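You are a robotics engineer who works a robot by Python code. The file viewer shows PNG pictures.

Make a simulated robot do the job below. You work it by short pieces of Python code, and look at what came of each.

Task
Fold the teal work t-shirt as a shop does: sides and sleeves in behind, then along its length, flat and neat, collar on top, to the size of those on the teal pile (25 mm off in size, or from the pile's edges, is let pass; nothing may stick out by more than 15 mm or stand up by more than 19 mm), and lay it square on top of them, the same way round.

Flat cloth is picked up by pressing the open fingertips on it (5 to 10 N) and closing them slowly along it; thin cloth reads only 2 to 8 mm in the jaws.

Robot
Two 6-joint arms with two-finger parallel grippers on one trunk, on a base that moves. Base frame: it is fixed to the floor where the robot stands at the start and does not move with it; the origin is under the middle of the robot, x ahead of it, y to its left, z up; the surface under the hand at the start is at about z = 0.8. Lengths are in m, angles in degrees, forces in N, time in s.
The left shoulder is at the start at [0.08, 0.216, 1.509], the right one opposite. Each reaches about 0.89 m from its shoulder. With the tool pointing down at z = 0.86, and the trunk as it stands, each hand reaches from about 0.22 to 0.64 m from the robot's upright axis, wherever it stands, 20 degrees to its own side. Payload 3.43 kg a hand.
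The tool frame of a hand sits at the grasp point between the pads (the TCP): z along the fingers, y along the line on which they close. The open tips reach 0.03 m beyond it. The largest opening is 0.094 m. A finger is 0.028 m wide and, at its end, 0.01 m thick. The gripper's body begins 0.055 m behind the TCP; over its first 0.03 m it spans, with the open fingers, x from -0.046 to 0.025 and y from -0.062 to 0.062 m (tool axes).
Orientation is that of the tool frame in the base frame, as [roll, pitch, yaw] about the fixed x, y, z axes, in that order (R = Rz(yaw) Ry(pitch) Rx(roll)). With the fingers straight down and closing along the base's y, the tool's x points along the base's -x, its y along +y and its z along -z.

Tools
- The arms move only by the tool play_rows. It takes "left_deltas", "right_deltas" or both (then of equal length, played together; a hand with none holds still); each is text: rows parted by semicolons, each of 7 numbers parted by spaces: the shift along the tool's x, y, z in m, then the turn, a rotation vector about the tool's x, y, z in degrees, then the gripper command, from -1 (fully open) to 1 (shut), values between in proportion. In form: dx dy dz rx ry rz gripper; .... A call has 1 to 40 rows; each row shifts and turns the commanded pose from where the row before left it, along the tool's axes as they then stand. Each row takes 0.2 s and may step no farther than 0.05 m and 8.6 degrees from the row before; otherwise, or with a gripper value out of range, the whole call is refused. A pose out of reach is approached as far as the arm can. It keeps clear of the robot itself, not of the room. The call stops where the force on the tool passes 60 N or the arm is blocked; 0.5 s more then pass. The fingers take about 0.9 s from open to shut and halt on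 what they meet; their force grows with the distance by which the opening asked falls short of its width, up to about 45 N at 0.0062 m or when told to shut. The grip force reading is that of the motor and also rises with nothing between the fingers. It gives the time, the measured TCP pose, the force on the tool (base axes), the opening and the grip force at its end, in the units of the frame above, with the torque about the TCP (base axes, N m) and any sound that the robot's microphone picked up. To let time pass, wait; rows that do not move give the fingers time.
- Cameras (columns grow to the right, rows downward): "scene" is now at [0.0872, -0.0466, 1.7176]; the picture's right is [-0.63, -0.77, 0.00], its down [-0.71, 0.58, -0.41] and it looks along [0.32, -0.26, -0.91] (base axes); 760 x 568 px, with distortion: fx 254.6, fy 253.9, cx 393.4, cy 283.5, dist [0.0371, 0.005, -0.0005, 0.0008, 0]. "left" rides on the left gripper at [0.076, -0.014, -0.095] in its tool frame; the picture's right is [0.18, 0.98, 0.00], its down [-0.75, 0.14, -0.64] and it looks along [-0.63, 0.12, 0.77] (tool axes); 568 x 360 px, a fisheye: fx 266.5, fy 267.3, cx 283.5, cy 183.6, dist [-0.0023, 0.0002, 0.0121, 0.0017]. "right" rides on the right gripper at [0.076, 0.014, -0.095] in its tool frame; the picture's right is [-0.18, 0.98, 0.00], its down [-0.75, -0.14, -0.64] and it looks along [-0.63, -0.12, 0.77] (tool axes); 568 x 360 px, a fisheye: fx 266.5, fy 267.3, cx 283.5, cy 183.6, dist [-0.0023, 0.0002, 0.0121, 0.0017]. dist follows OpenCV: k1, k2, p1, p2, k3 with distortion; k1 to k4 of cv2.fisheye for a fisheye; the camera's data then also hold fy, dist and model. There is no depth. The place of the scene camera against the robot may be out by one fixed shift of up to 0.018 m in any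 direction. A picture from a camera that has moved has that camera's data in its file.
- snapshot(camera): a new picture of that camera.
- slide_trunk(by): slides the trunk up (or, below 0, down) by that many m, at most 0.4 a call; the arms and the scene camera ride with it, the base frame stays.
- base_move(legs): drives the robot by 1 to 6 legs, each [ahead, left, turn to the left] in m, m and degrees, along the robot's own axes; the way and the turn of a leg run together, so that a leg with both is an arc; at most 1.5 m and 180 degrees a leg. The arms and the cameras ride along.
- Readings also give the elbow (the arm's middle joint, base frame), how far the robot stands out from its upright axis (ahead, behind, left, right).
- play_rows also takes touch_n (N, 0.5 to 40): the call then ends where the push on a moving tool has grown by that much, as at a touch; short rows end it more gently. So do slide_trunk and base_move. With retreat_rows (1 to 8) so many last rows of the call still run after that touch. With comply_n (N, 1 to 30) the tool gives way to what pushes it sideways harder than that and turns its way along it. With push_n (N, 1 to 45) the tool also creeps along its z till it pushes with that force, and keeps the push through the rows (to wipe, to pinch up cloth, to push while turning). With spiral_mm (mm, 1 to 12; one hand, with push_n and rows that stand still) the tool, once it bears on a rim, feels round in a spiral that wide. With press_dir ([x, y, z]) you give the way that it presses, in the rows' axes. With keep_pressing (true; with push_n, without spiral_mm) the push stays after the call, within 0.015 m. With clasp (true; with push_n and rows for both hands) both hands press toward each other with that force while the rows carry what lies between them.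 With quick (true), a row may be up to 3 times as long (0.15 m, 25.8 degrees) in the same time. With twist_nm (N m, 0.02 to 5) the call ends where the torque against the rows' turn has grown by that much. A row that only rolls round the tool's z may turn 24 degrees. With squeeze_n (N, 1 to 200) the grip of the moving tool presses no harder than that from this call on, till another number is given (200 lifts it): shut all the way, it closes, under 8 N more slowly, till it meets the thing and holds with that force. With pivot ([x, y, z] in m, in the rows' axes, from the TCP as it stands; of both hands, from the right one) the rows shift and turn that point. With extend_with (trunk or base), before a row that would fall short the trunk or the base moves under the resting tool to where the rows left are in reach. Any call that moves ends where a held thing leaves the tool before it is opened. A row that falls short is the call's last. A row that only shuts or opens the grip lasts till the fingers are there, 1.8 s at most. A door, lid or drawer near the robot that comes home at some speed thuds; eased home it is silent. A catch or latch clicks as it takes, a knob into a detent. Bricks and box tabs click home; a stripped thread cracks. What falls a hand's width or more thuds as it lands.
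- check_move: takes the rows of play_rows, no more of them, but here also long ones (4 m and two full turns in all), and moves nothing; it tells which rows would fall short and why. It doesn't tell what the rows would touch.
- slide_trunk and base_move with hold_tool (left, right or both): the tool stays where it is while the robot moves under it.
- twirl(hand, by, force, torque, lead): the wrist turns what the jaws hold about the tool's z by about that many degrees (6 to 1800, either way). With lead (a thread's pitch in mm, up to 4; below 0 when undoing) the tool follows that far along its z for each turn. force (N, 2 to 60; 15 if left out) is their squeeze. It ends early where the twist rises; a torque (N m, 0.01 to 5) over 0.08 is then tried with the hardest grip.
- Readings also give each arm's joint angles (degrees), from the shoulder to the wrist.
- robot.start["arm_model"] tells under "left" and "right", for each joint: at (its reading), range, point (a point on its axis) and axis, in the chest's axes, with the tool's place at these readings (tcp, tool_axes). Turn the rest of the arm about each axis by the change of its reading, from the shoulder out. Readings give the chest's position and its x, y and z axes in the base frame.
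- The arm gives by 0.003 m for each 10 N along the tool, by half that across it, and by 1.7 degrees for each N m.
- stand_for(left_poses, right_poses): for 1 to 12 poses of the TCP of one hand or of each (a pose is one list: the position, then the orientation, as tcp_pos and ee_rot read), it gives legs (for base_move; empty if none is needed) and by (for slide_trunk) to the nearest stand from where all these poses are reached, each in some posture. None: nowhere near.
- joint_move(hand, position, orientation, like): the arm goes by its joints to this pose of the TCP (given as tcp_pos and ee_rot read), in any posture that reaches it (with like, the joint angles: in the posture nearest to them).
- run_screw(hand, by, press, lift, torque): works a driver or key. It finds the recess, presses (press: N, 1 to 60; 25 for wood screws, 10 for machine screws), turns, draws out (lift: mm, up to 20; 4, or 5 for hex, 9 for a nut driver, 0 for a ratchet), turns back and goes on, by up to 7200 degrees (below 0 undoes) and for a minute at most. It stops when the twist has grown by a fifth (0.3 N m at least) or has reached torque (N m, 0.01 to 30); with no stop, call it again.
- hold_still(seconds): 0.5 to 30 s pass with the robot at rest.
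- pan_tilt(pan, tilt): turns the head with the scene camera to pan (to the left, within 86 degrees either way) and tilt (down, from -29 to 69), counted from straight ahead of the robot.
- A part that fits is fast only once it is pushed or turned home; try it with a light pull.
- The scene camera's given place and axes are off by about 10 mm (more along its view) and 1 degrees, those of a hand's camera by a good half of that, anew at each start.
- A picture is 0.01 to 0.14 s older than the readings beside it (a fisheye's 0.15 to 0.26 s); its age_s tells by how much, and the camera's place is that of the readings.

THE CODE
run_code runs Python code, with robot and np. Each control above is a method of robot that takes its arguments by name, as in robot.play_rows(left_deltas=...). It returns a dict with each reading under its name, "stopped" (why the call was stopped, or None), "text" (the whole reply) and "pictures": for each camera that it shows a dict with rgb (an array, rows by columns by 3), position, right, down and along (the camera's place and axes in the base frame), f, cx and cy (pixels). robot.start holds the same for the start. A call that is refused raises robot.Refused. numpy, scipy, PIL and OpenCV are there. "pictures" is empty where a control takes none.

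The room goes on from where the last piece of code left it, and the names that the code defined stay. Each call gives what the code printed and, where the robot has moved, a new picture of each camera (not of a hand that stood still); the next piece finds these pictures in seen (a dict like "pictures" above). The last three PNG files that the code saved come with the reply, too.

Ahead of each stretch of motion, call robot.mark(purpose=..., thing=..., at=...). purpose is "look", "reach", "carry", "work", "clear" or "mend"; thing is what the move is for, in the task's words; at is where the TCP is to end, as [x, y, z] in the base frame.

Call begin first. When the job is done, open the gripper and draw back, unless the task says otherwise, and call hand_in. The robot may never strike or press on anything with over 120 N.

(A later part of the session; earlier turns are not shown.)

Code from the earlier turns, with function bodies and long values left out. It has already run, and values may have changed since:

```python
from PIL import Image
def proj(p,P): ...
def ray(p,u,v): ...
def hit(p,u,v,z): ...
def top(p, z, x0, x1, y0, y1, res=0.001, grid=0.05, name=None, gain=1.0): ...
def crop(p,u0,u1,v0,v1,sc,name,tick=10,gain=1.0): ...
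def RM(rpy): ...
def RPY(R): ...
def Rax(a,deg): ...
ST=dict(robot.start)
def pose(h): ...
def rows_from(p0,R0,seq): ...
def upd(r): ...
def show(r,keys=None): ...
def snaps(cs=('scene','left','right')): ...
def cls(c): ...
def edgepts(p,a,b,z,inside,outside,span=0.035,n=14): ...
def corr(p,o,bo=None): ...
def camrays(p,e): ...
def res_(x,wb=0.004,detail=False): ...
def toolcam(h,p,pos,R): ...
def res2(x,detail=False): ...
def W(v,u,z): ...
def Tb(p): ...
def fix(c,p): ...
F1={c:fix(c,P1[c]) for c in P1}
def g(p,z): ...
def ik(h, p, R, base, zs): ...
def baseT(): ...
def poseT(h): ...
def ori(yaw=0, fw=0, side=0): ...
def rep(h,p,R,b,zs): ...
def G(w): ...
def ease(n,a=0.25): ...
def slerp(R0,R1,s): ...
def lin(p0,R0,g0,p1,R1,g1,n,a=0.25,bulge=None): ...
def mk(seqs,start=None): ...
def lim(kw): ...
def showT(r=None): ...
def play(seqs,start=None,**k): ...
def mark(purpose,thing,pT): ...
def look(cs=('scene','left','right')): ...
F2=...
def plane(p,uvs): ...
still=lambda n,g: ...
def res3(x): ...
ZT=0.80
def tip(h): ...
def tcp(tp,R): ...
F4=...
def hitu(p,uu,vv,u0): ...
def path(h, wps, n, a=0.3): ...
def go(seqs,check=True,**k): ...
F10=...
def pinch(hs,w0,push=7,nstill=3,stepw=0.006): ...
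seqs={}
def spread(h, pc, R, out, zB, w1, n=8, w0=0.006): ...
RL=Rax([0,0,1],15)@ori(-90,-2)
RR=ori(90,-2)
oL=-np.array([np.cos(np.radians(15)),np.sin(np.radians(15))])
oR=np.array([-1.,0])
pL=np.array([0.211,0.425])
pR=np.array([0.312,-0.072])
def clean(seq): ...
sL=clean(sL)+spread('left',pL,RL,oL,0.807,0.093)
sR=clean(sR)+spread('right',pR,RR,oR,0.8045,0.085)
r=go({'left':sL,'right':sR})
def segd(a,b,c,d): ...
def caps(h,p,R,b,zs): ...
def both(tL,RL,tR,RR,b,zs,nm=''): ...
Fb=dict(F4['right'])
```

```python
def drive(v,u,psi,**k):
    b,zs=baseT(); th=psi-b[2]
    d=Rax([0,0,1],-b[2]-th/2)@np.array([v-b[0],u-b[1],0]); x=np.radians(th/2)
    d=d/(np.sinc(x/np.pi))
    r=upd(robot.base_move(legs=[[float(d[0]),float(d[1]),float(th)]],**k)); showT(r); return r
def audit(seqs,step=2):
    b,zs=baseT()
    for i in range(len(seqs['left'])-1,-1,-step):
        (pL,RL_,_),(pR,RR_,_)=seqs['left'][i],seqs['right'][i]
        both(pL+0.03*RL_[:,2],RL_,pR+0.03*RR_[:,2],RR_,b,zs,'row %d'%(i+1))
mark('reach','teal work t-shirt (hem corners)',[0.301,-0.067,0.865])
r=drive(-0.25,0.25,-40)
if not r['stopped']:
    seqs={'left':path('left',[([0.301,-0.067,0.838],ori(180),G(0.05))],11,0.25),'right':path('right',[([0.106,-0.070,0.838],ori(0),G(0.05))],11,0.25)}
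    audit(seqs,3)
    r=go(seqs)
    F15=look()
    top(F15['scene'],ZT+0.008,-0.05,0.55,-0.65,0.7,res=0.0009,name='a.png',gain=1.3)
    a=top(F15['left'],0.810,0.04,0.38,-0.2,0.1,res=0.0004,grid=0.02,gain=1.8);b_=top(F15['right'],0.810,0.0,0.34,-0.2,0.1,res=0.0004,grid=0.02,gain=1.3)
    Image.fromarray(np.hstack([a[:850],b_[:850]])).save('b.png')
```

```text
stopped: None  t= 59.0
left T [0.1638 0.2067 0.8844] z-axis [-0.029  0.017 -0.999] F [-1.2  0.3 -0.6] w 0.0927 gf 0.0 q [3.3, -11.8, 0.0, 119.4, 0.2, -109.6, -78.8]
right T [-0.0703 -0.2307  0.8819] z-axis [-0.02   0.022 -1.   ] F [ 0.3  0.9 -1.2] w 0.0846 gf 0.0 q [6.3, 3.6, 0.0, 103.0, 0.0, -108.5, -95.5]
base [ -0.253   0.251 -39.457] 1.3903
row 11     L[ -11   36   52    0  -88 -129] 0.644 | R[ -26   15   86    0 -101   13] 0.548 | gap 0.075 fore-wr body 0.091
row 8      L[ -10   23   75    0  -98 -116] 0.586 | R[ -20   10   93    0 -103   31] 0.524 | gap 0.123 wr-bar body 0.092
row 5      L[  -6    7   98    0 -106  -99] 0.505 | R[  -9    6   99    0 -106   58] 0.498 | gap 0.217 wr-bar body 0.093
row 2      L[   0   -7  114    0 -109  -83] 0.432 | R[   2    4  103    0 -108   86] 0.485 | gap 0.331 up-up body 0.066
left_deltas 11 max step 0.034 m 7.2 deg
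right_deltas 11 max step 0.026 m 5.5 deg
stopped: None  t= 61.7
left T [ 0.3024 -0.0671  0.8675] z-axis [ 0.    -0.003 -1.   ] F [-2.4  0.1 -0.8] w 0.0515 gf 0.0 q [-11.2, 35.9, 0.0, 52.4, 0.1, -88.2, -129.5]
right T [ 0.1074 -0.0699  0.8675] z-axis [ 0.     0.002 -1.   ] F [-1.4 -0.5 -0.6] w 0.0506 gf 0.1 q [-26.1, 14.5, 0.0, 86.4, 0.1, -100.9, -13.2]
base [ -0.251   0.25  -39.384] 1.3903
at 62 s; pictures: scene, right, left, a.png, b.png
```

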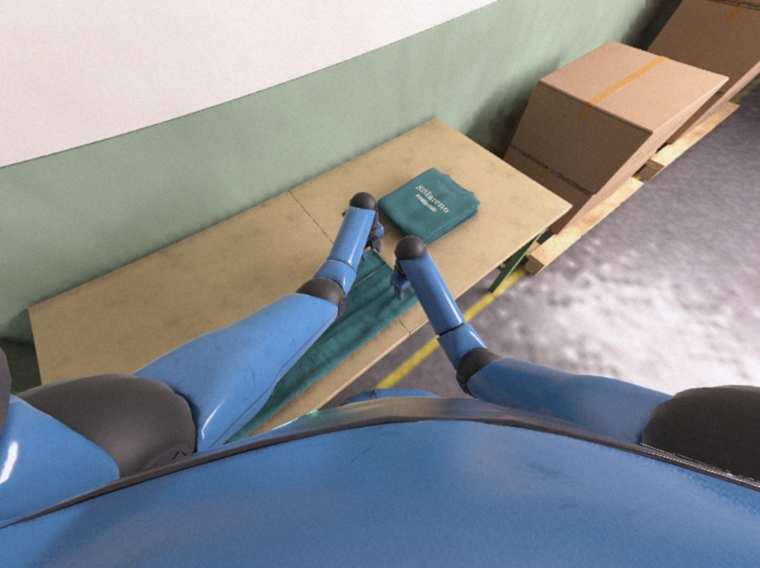

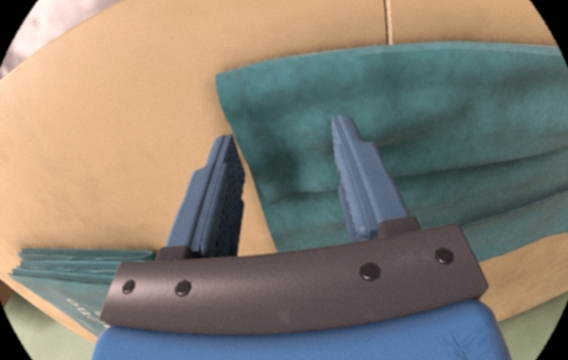

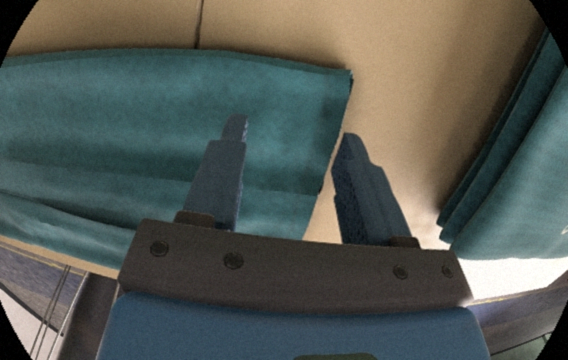

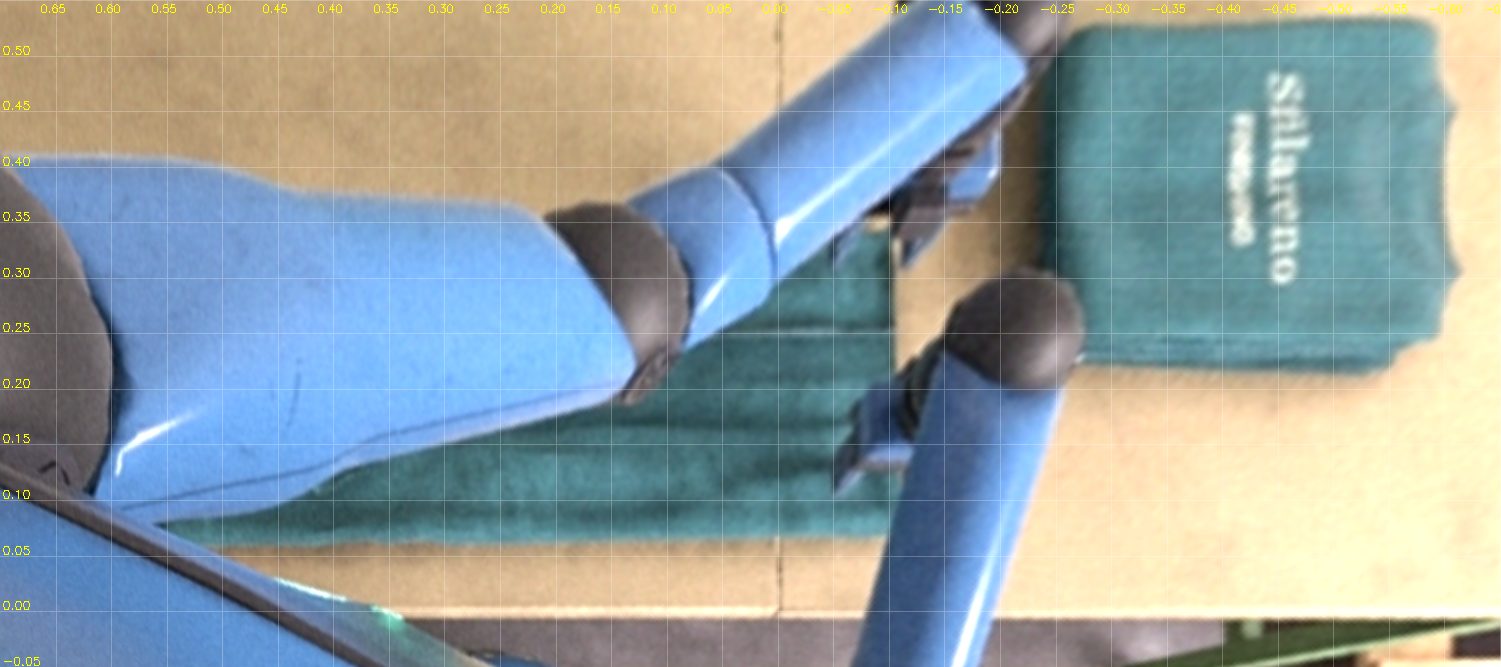

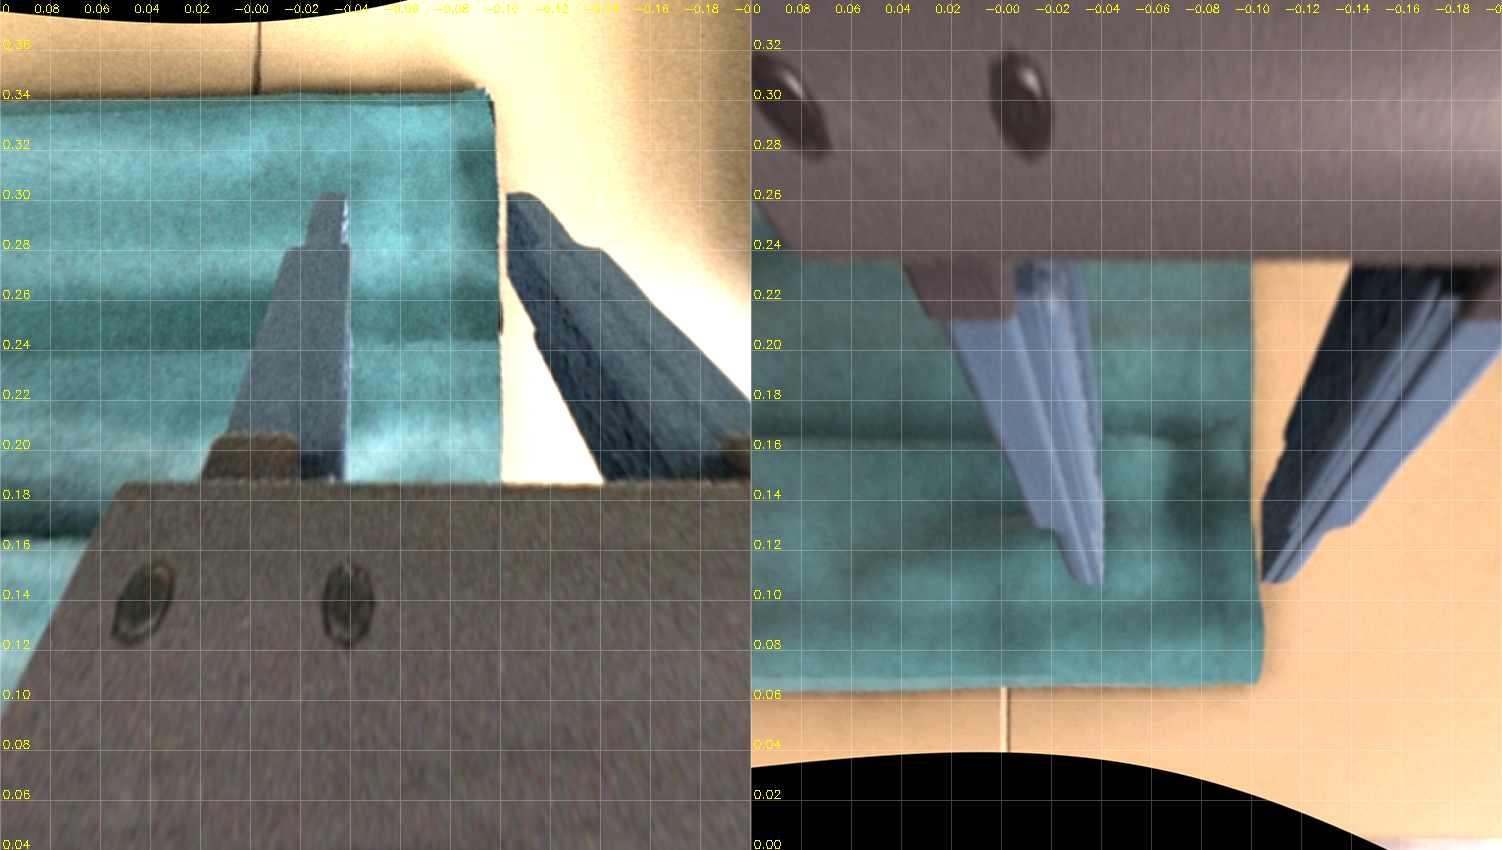

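```python
seqs={'left':path('left',[([0.302,-0.064,0.809],ori(180),G(0.05))],4,0.5),'right':path('right',[([0.106,-0.067,0.809],ori(0),G(0.05))],4,0.5)}
mark('reach','teal work t-shirt (hem corners)',[0.302,-0.064,0.835])
r=go(seqs)
if r is not None:
    mark('work','teal work t-shirt (pinch hem)',[0.302,-0.064,0.835])
    r=pinch(['left','right'],0.05,nstill=4)
    F16=look()
    Image.fromarray(np.hstack([crop(F16['left'],160,460,0,240,3,None,tick=20,gain=1.5),crop(F16['right'],150,450,0,240,3,None,tick=20,gain=1.3)])).save('c.png')
```

```text
left_deltas 4 max step 0.010 m 0.1 deg
right_deltas 4 max step 0.010 m 0.0 deg
stopped: None  t= 63.5
left T [ 0.3012 -0.0642  0.8388] z-axis [-0.002  0.005 -1.   ] F [-0.8 -0.7 -0.3] w 0.0485 gf 0.1 q [-11.2, 37.1, 0.0, 45.1, -0.1, -82.5, -129.3]
right T [ 0.106  -0.0675  0.8388] z-axis [-0.002  0.003 -1.   ] F [1.5 1.8 0.8] w 0.0476 gf 0.1 q [-26.3, 14.1, 0.0, 81.8, 0.2, -96.1, -13.0]
base [ -0.251   0.25  -39.384] 1.3903
stopped: None  t= 72.7
left T [ 0.3016 -0.0647  0.8347] z-axis [ 0.005  0.004 -1.   ] F [-1.4  1.2  6.7] w 0.0071 gf 39.8 q [-11.2, 37.7, 0.0, 43.1, -0.3, -80.9, -129.2]
right T [ 0.1064 -0.0671  0.8352] z-axis [-0.002 -0.002 -1.   ] F [-0.6  1.7  6.8] w 0.0078 gf 4.7 q [-26.5, 14.4, 0.0, 80.7, -0.1, -95.2, -12.8]
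base [ -0.253   0.251 -39.384] 1.3903
at 73 s; pictures: scene, right, left, c.png
```

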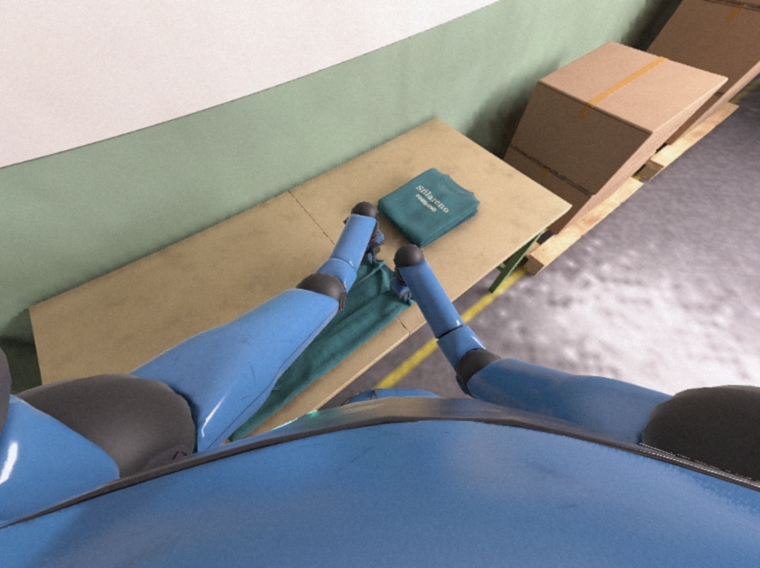

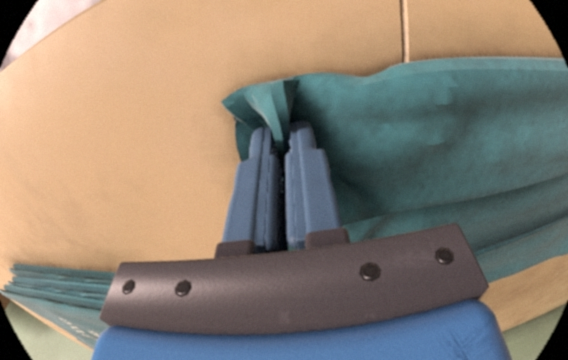

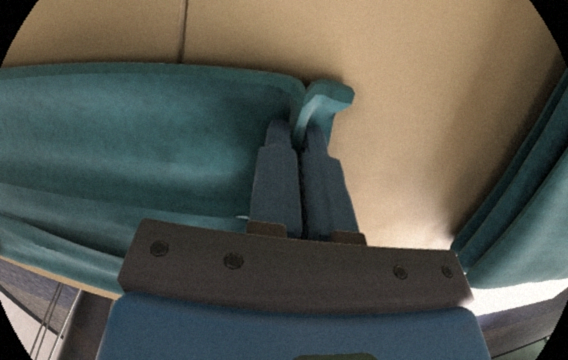

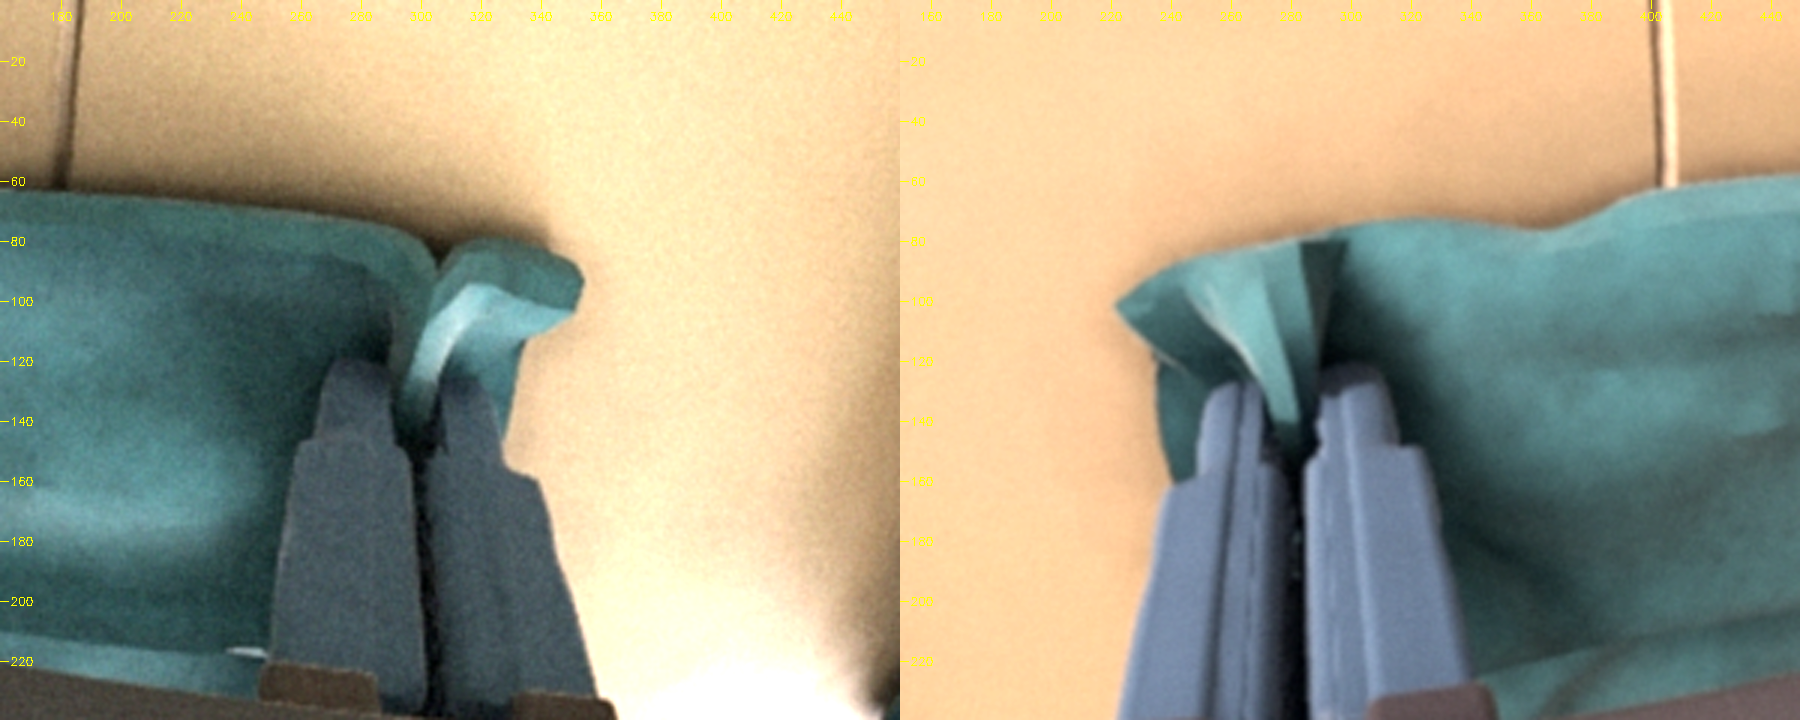

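```python
r=robot.snapshot(camera='right'); print(r['text'])
Image.fromarray(crop(r['pictures']['right'],150,450,0,240,3,None,tick=20,gain=1.3)).save('a.png')
```

```text
taken
at 73 s; pictures: a.png
```

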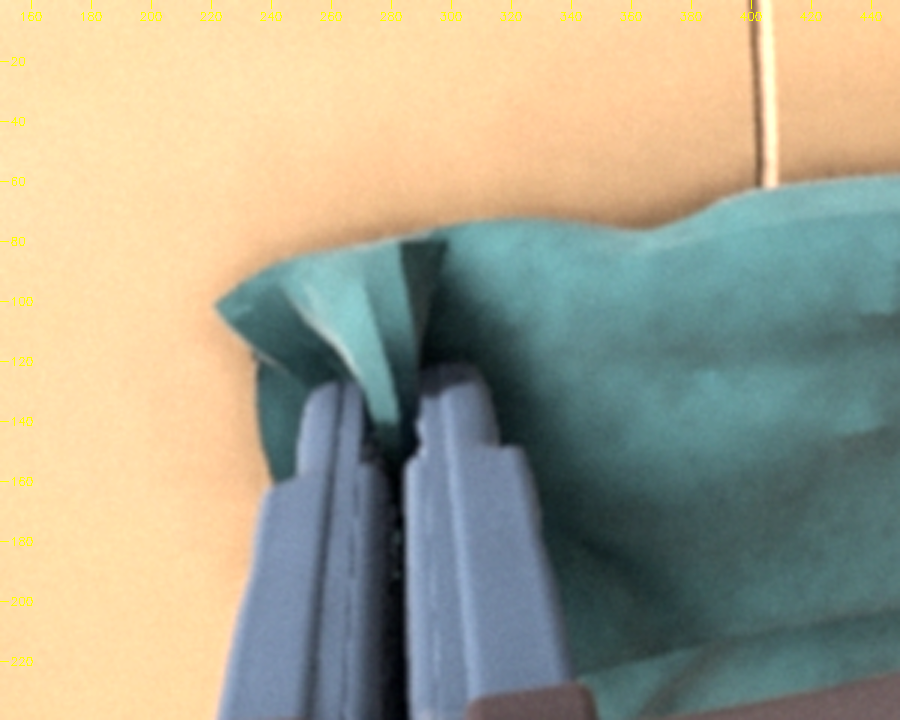

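```python
seqs={'left':path('left',[([0.301,-0.062,0.83],ori(180),1),([0.299,-0.040,0.89],ori(180),1)],7,0.35),'right':path('right',[([0.105,-0.065,0.83],ori(0),1),([0.104,-0.042,0.89],ori(0),1)],7,0.35)}
mark('work','teal work t-shirt (fold hem up along its length)',[0.295,0.39,0.86])
r=go(seqs)
if r is not None and ST['right_grip_force']>20 and min(ST['right_grip_width'],ST['left_grip_width'])>0.004:
    r=upd(robot.slide_trunk(by=0.105)); showT(r)
F17=look()
a=top(F17['left'],0.810,0.0,0.42,-0.1,0.65,res=0.0006,grid=0.02,gain=1.5);b_=top(F17['right'],0.810,0.0,0.42,-0.1,0.65,res=0.0006,grid=0.02,gain=1.3)
Image.fromarray(np.vstack([a,b_])).save('b.png')
```

```text
left_deltas 7 max step 0.017 m 0.2 deg
right_deltas 7 max step 0.017 m 0.1 deg
stopped: None  t= 74.9
left T [ 0.2997 -0.0391  0.9152] z-axis [-0.005  0.    -1.   ] F [-1.6  0.7 -0.7] w 0.0069 gf 38.9 q [-9.5, 30.9, 0.0, 69.6, 0.2, -100.7, -131.4]
right T [ 0.1033 -0.0426  0.9168] z-axis [-0.003 -0.002 -1.   ] F [ 0.2  0.6 -2.3] w 0.0039 gf 40.1 q [-29.6, 14.3, 0.0, 95.7, -0.1, -110.1, -10.3]
base [ -0.251   0.25  -39.384] 1.3903
at 75 s; pictures: scene, right, left, b.png
```

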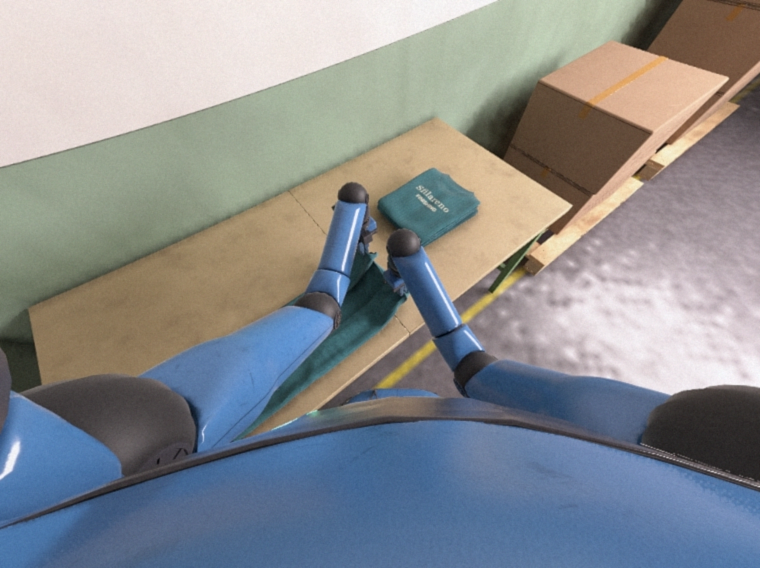

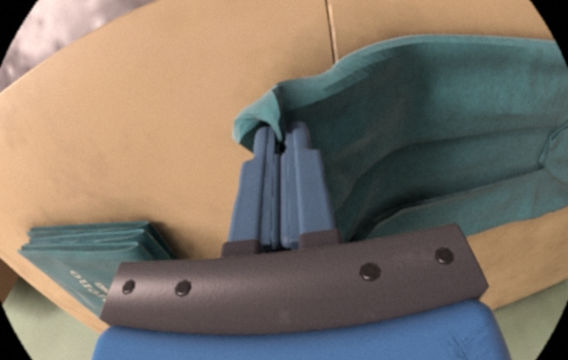

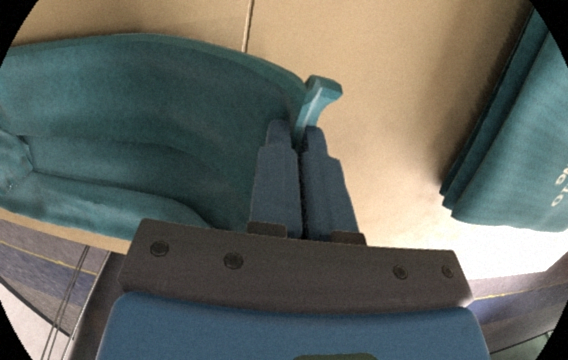

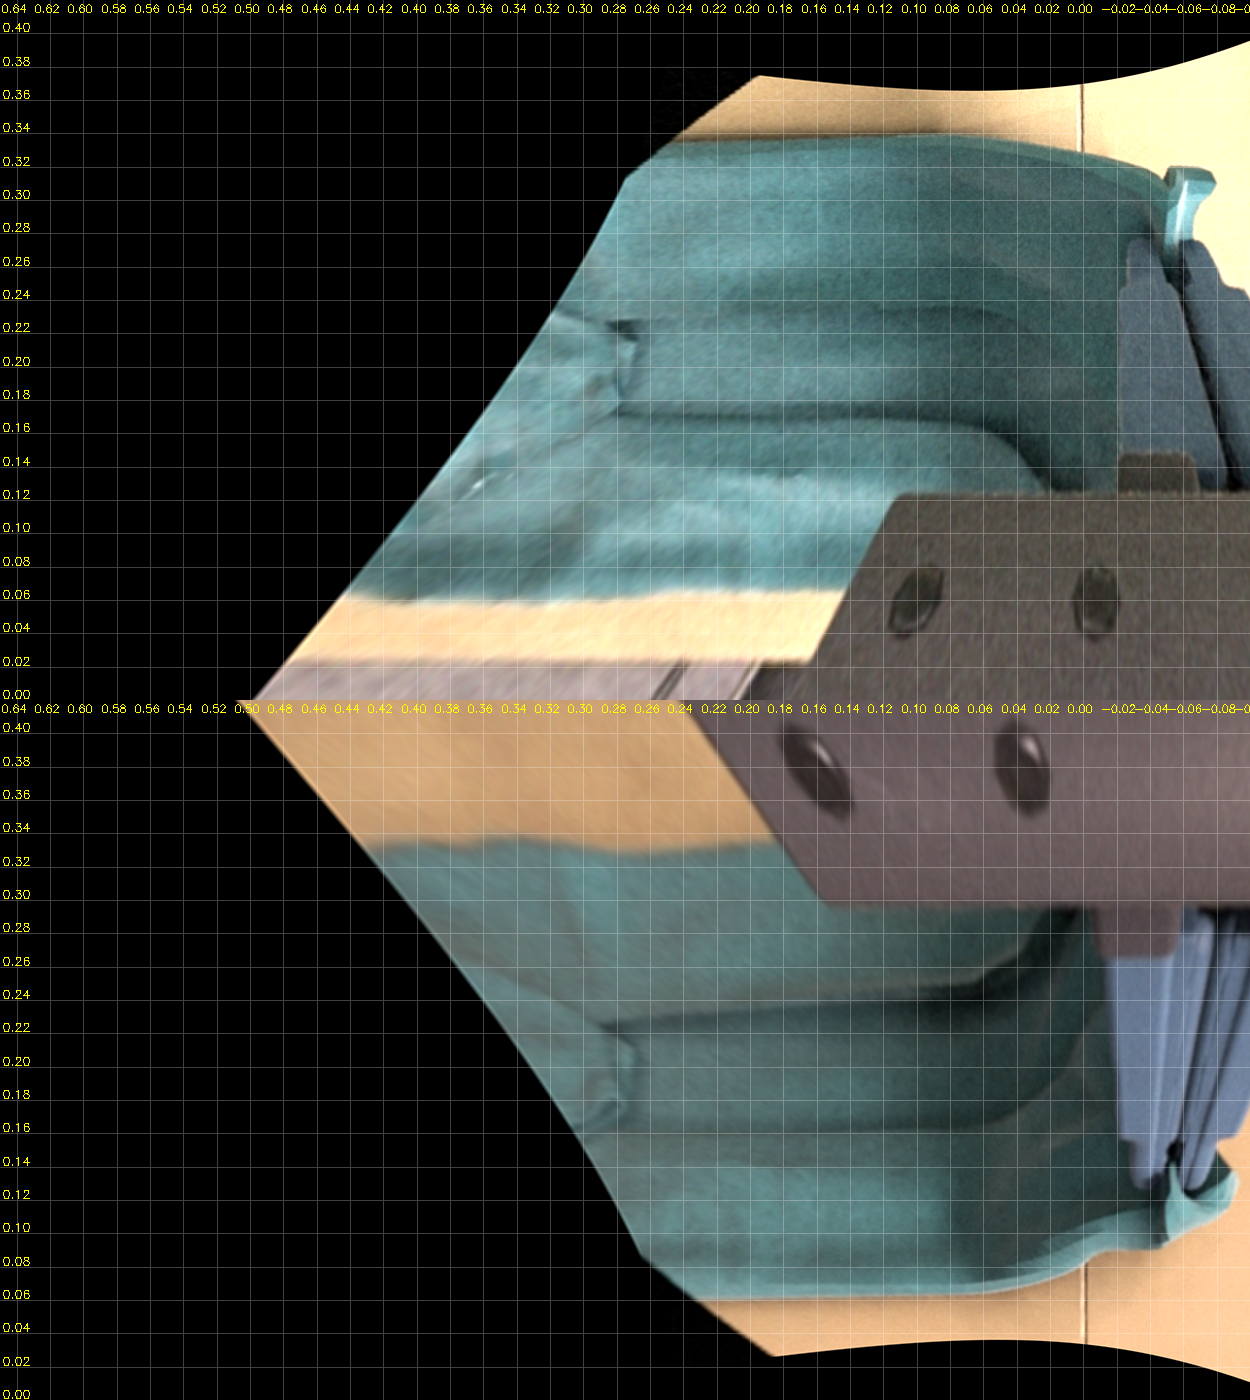

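```python
crop(F17['right'],200,480,20,260,5,'a.png',tick=20,gain=1.5)
crop(F17['scene'],300,440,225,360,8,'b.png',tick=10,gain=1.7)
crop(F17['left'],100,380,20,260,5,'c.png',tick=20,gain=1.9)
```

```text
at 75 s; pictures: a.png, b.png, c.png
```

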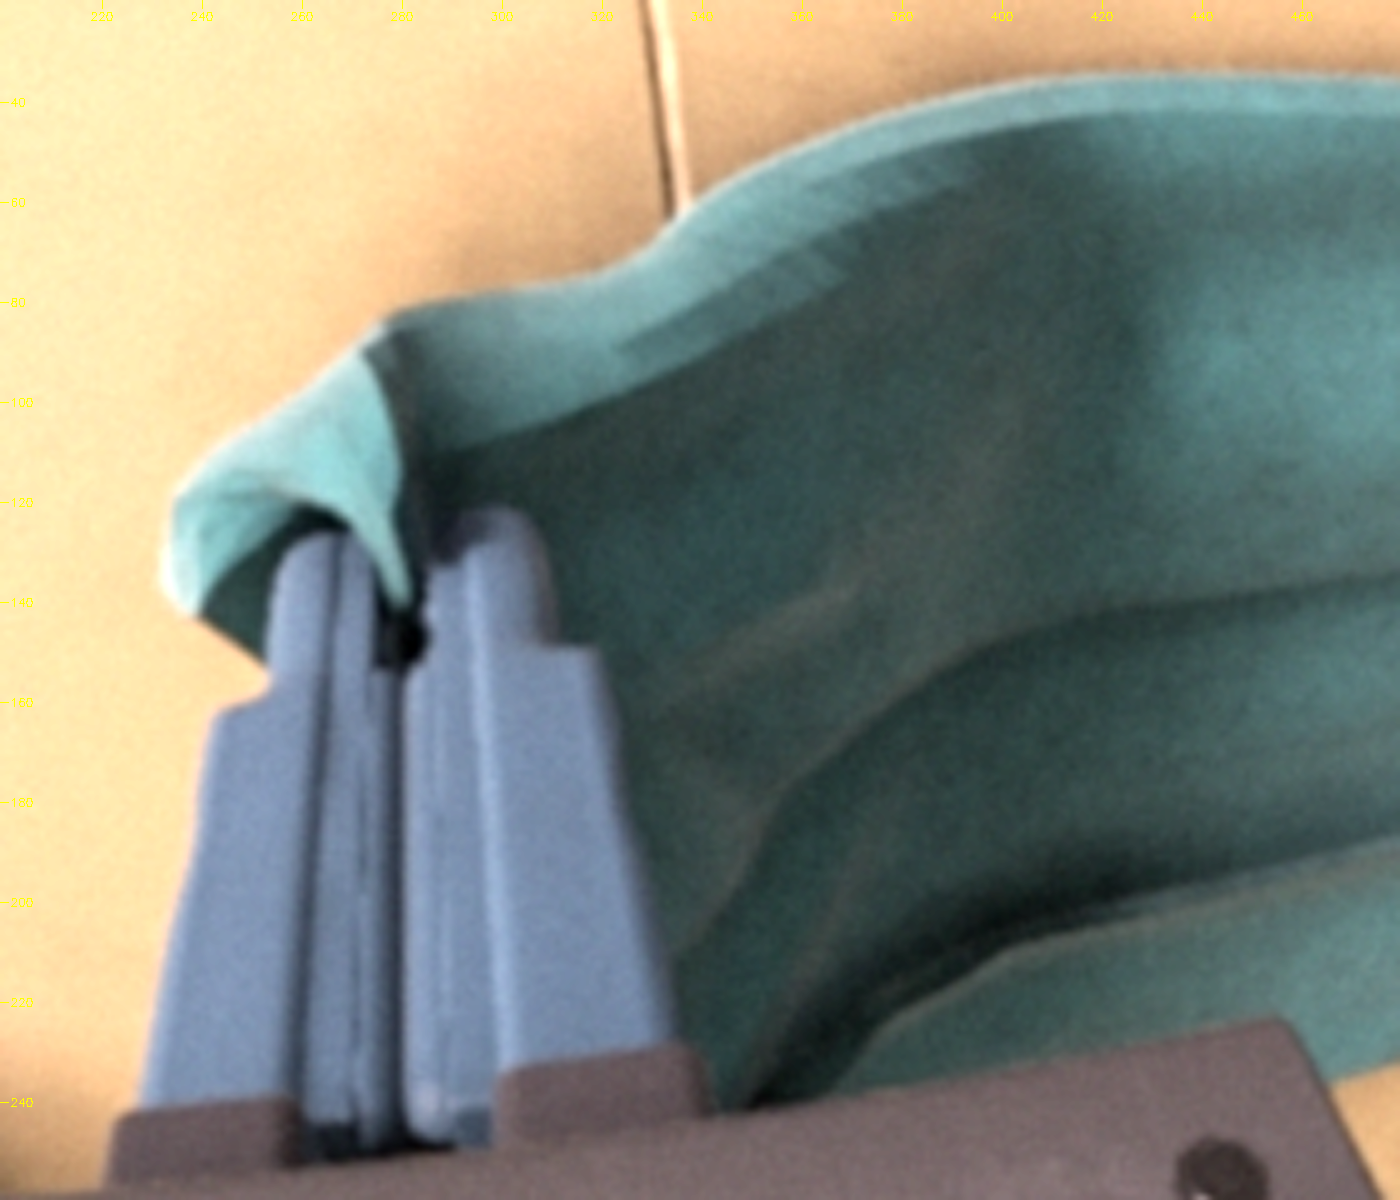

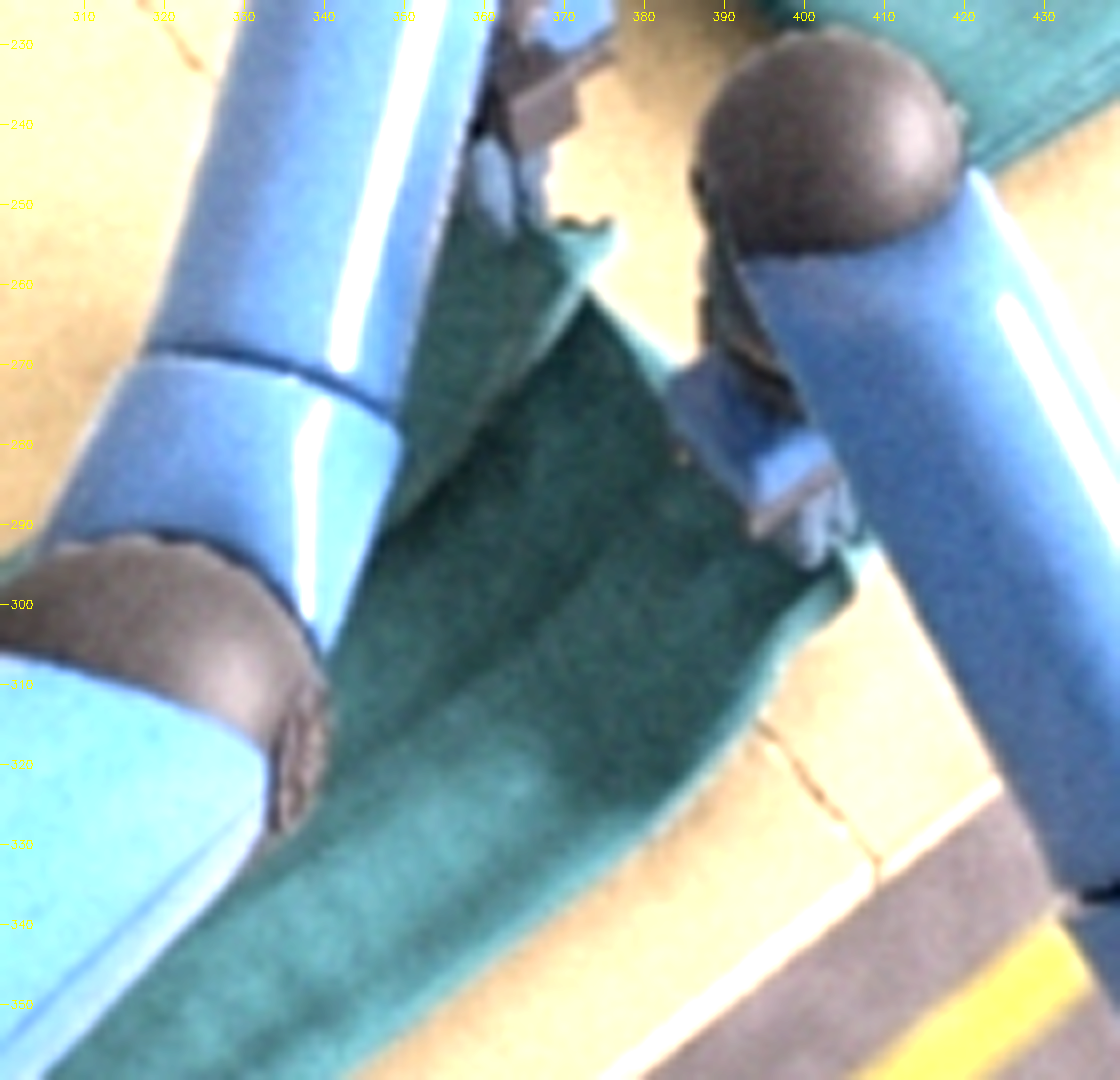

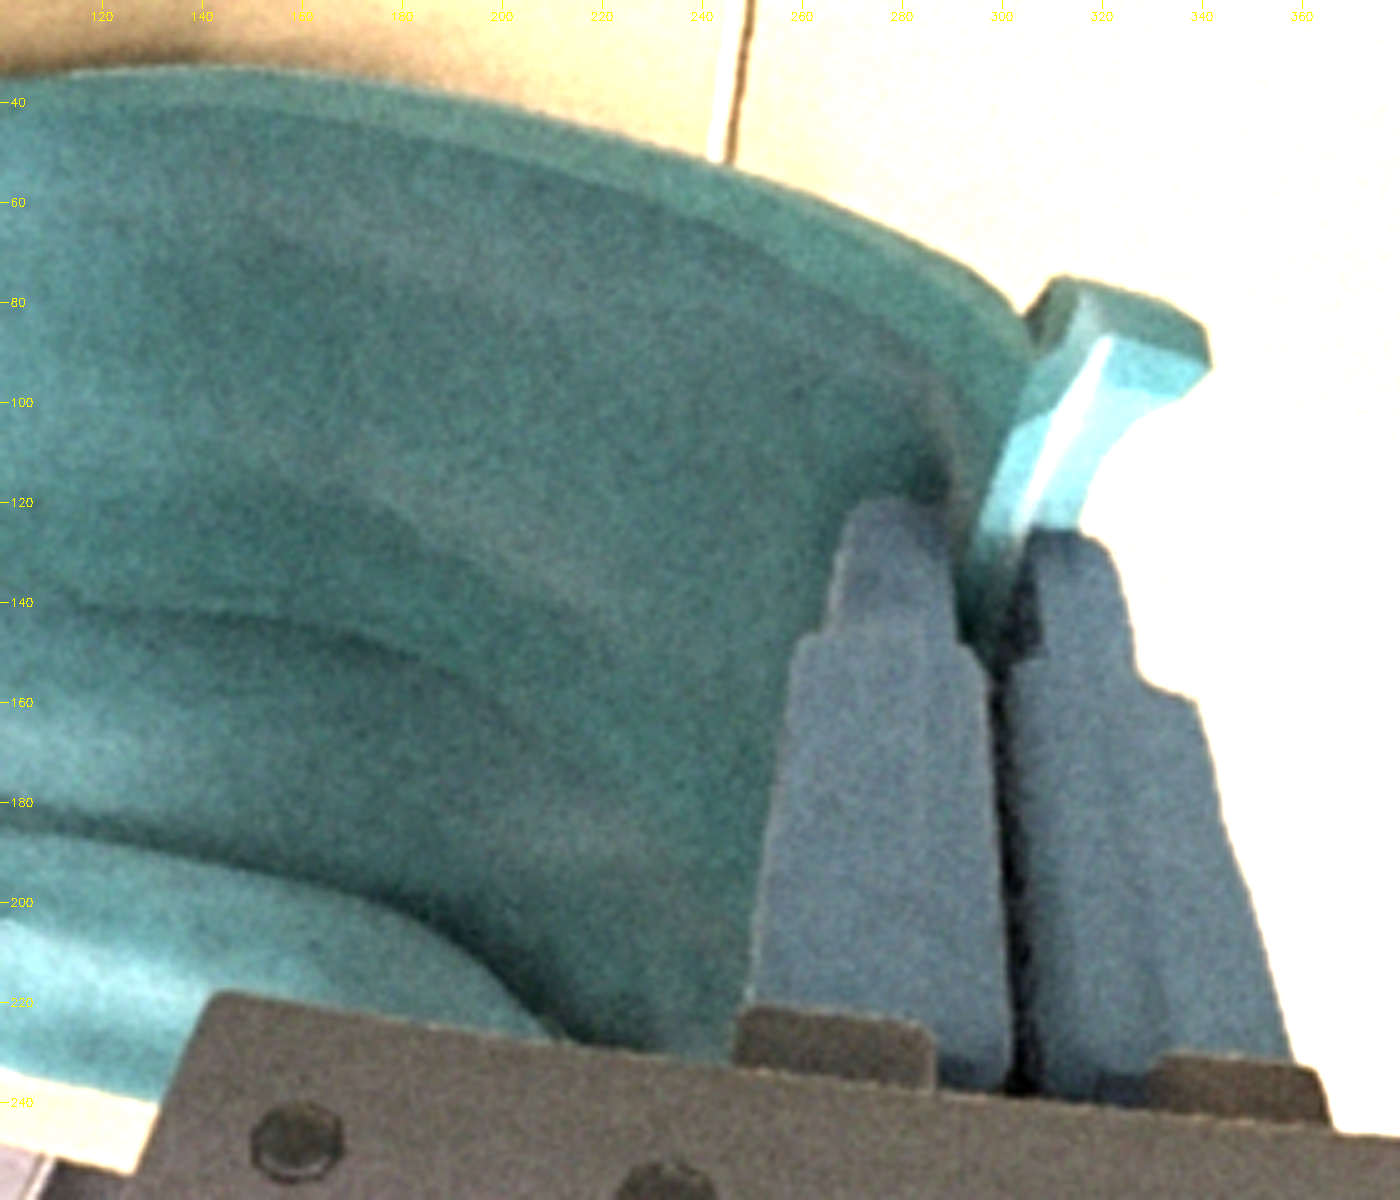

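```python
r=upd(robot.slide_trunk(by=0.105)); showT(r)
if not r['stopped'] and min(ST['right_grip_width'],ST['left_grip_width'])>0.003:
    b,zs=baseT()
    r=drive(b[0]-0.004,b[1]+0.25,b[2])
F18=look()
a=top(F18['left'],0.808,0.0,0.42,-0.1,0.65,res=0.0006,grid=0.02,gain=1.5);b_=top(F18['right'],0.808,0.0,0.42,-0.1,0.65,res=0.0006,grid=0.02,gain=1.3)
Image.fromarray(np.vstack([a,b_])).save('b.png')
top(F18['scene'],ZT+0.008,-0.05,0.55,-0.3,0.7,res=0.0007,name='a.png',gain=1.3)
```

```text
stopped: None  t= 76.7
left T [ 0.3005 -0.0392  1.0191] z-axis [-0.005  0.    -1.   ] F [-0.9 -0.3 -0.9] w 0.0069 gf 39.2 q [-9.4, 31.0, 0.0, 69.5, 0.2, -100.6, -131.5]
right T [ 0.1034 -0.0431  1.0203] z-axis [-0.003 -0.002 -1.   ] F [ 2.3 -0.4 -0.7] w 0.0039 gf 40.4 q [-29.5, 14.3, 0.0, 95.6, -0.1, -110.0, -10.3]
base [ -0.251   0.249 -39.384] 1.4947
stopped: None  t= 79.8
left T [0.2956 0.2048 1.0203] z-axis [-0.005 -0.002 -1.   ] F [-1.6 -1.1 -1. ] w 0.0069 gf 39.4 q [-9.5, 30.9, 0.0, 69.7, 0.2, -100.8, -131.4]
right T [0.0986 0.2024 1.021 ] z-axis [ 0.002  0.002 -1.   ] F [ 1.2  0.  -1.4] w 0.0039 gf 40.3 q [-29.3, 14.0, 0.0, 95.9, 0.2, -109.8, -10.4]
base [ -0.253   0.499 -39.866] 1.4948
at 80 s; pictures: scene, right, left, b.png, a.png
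```

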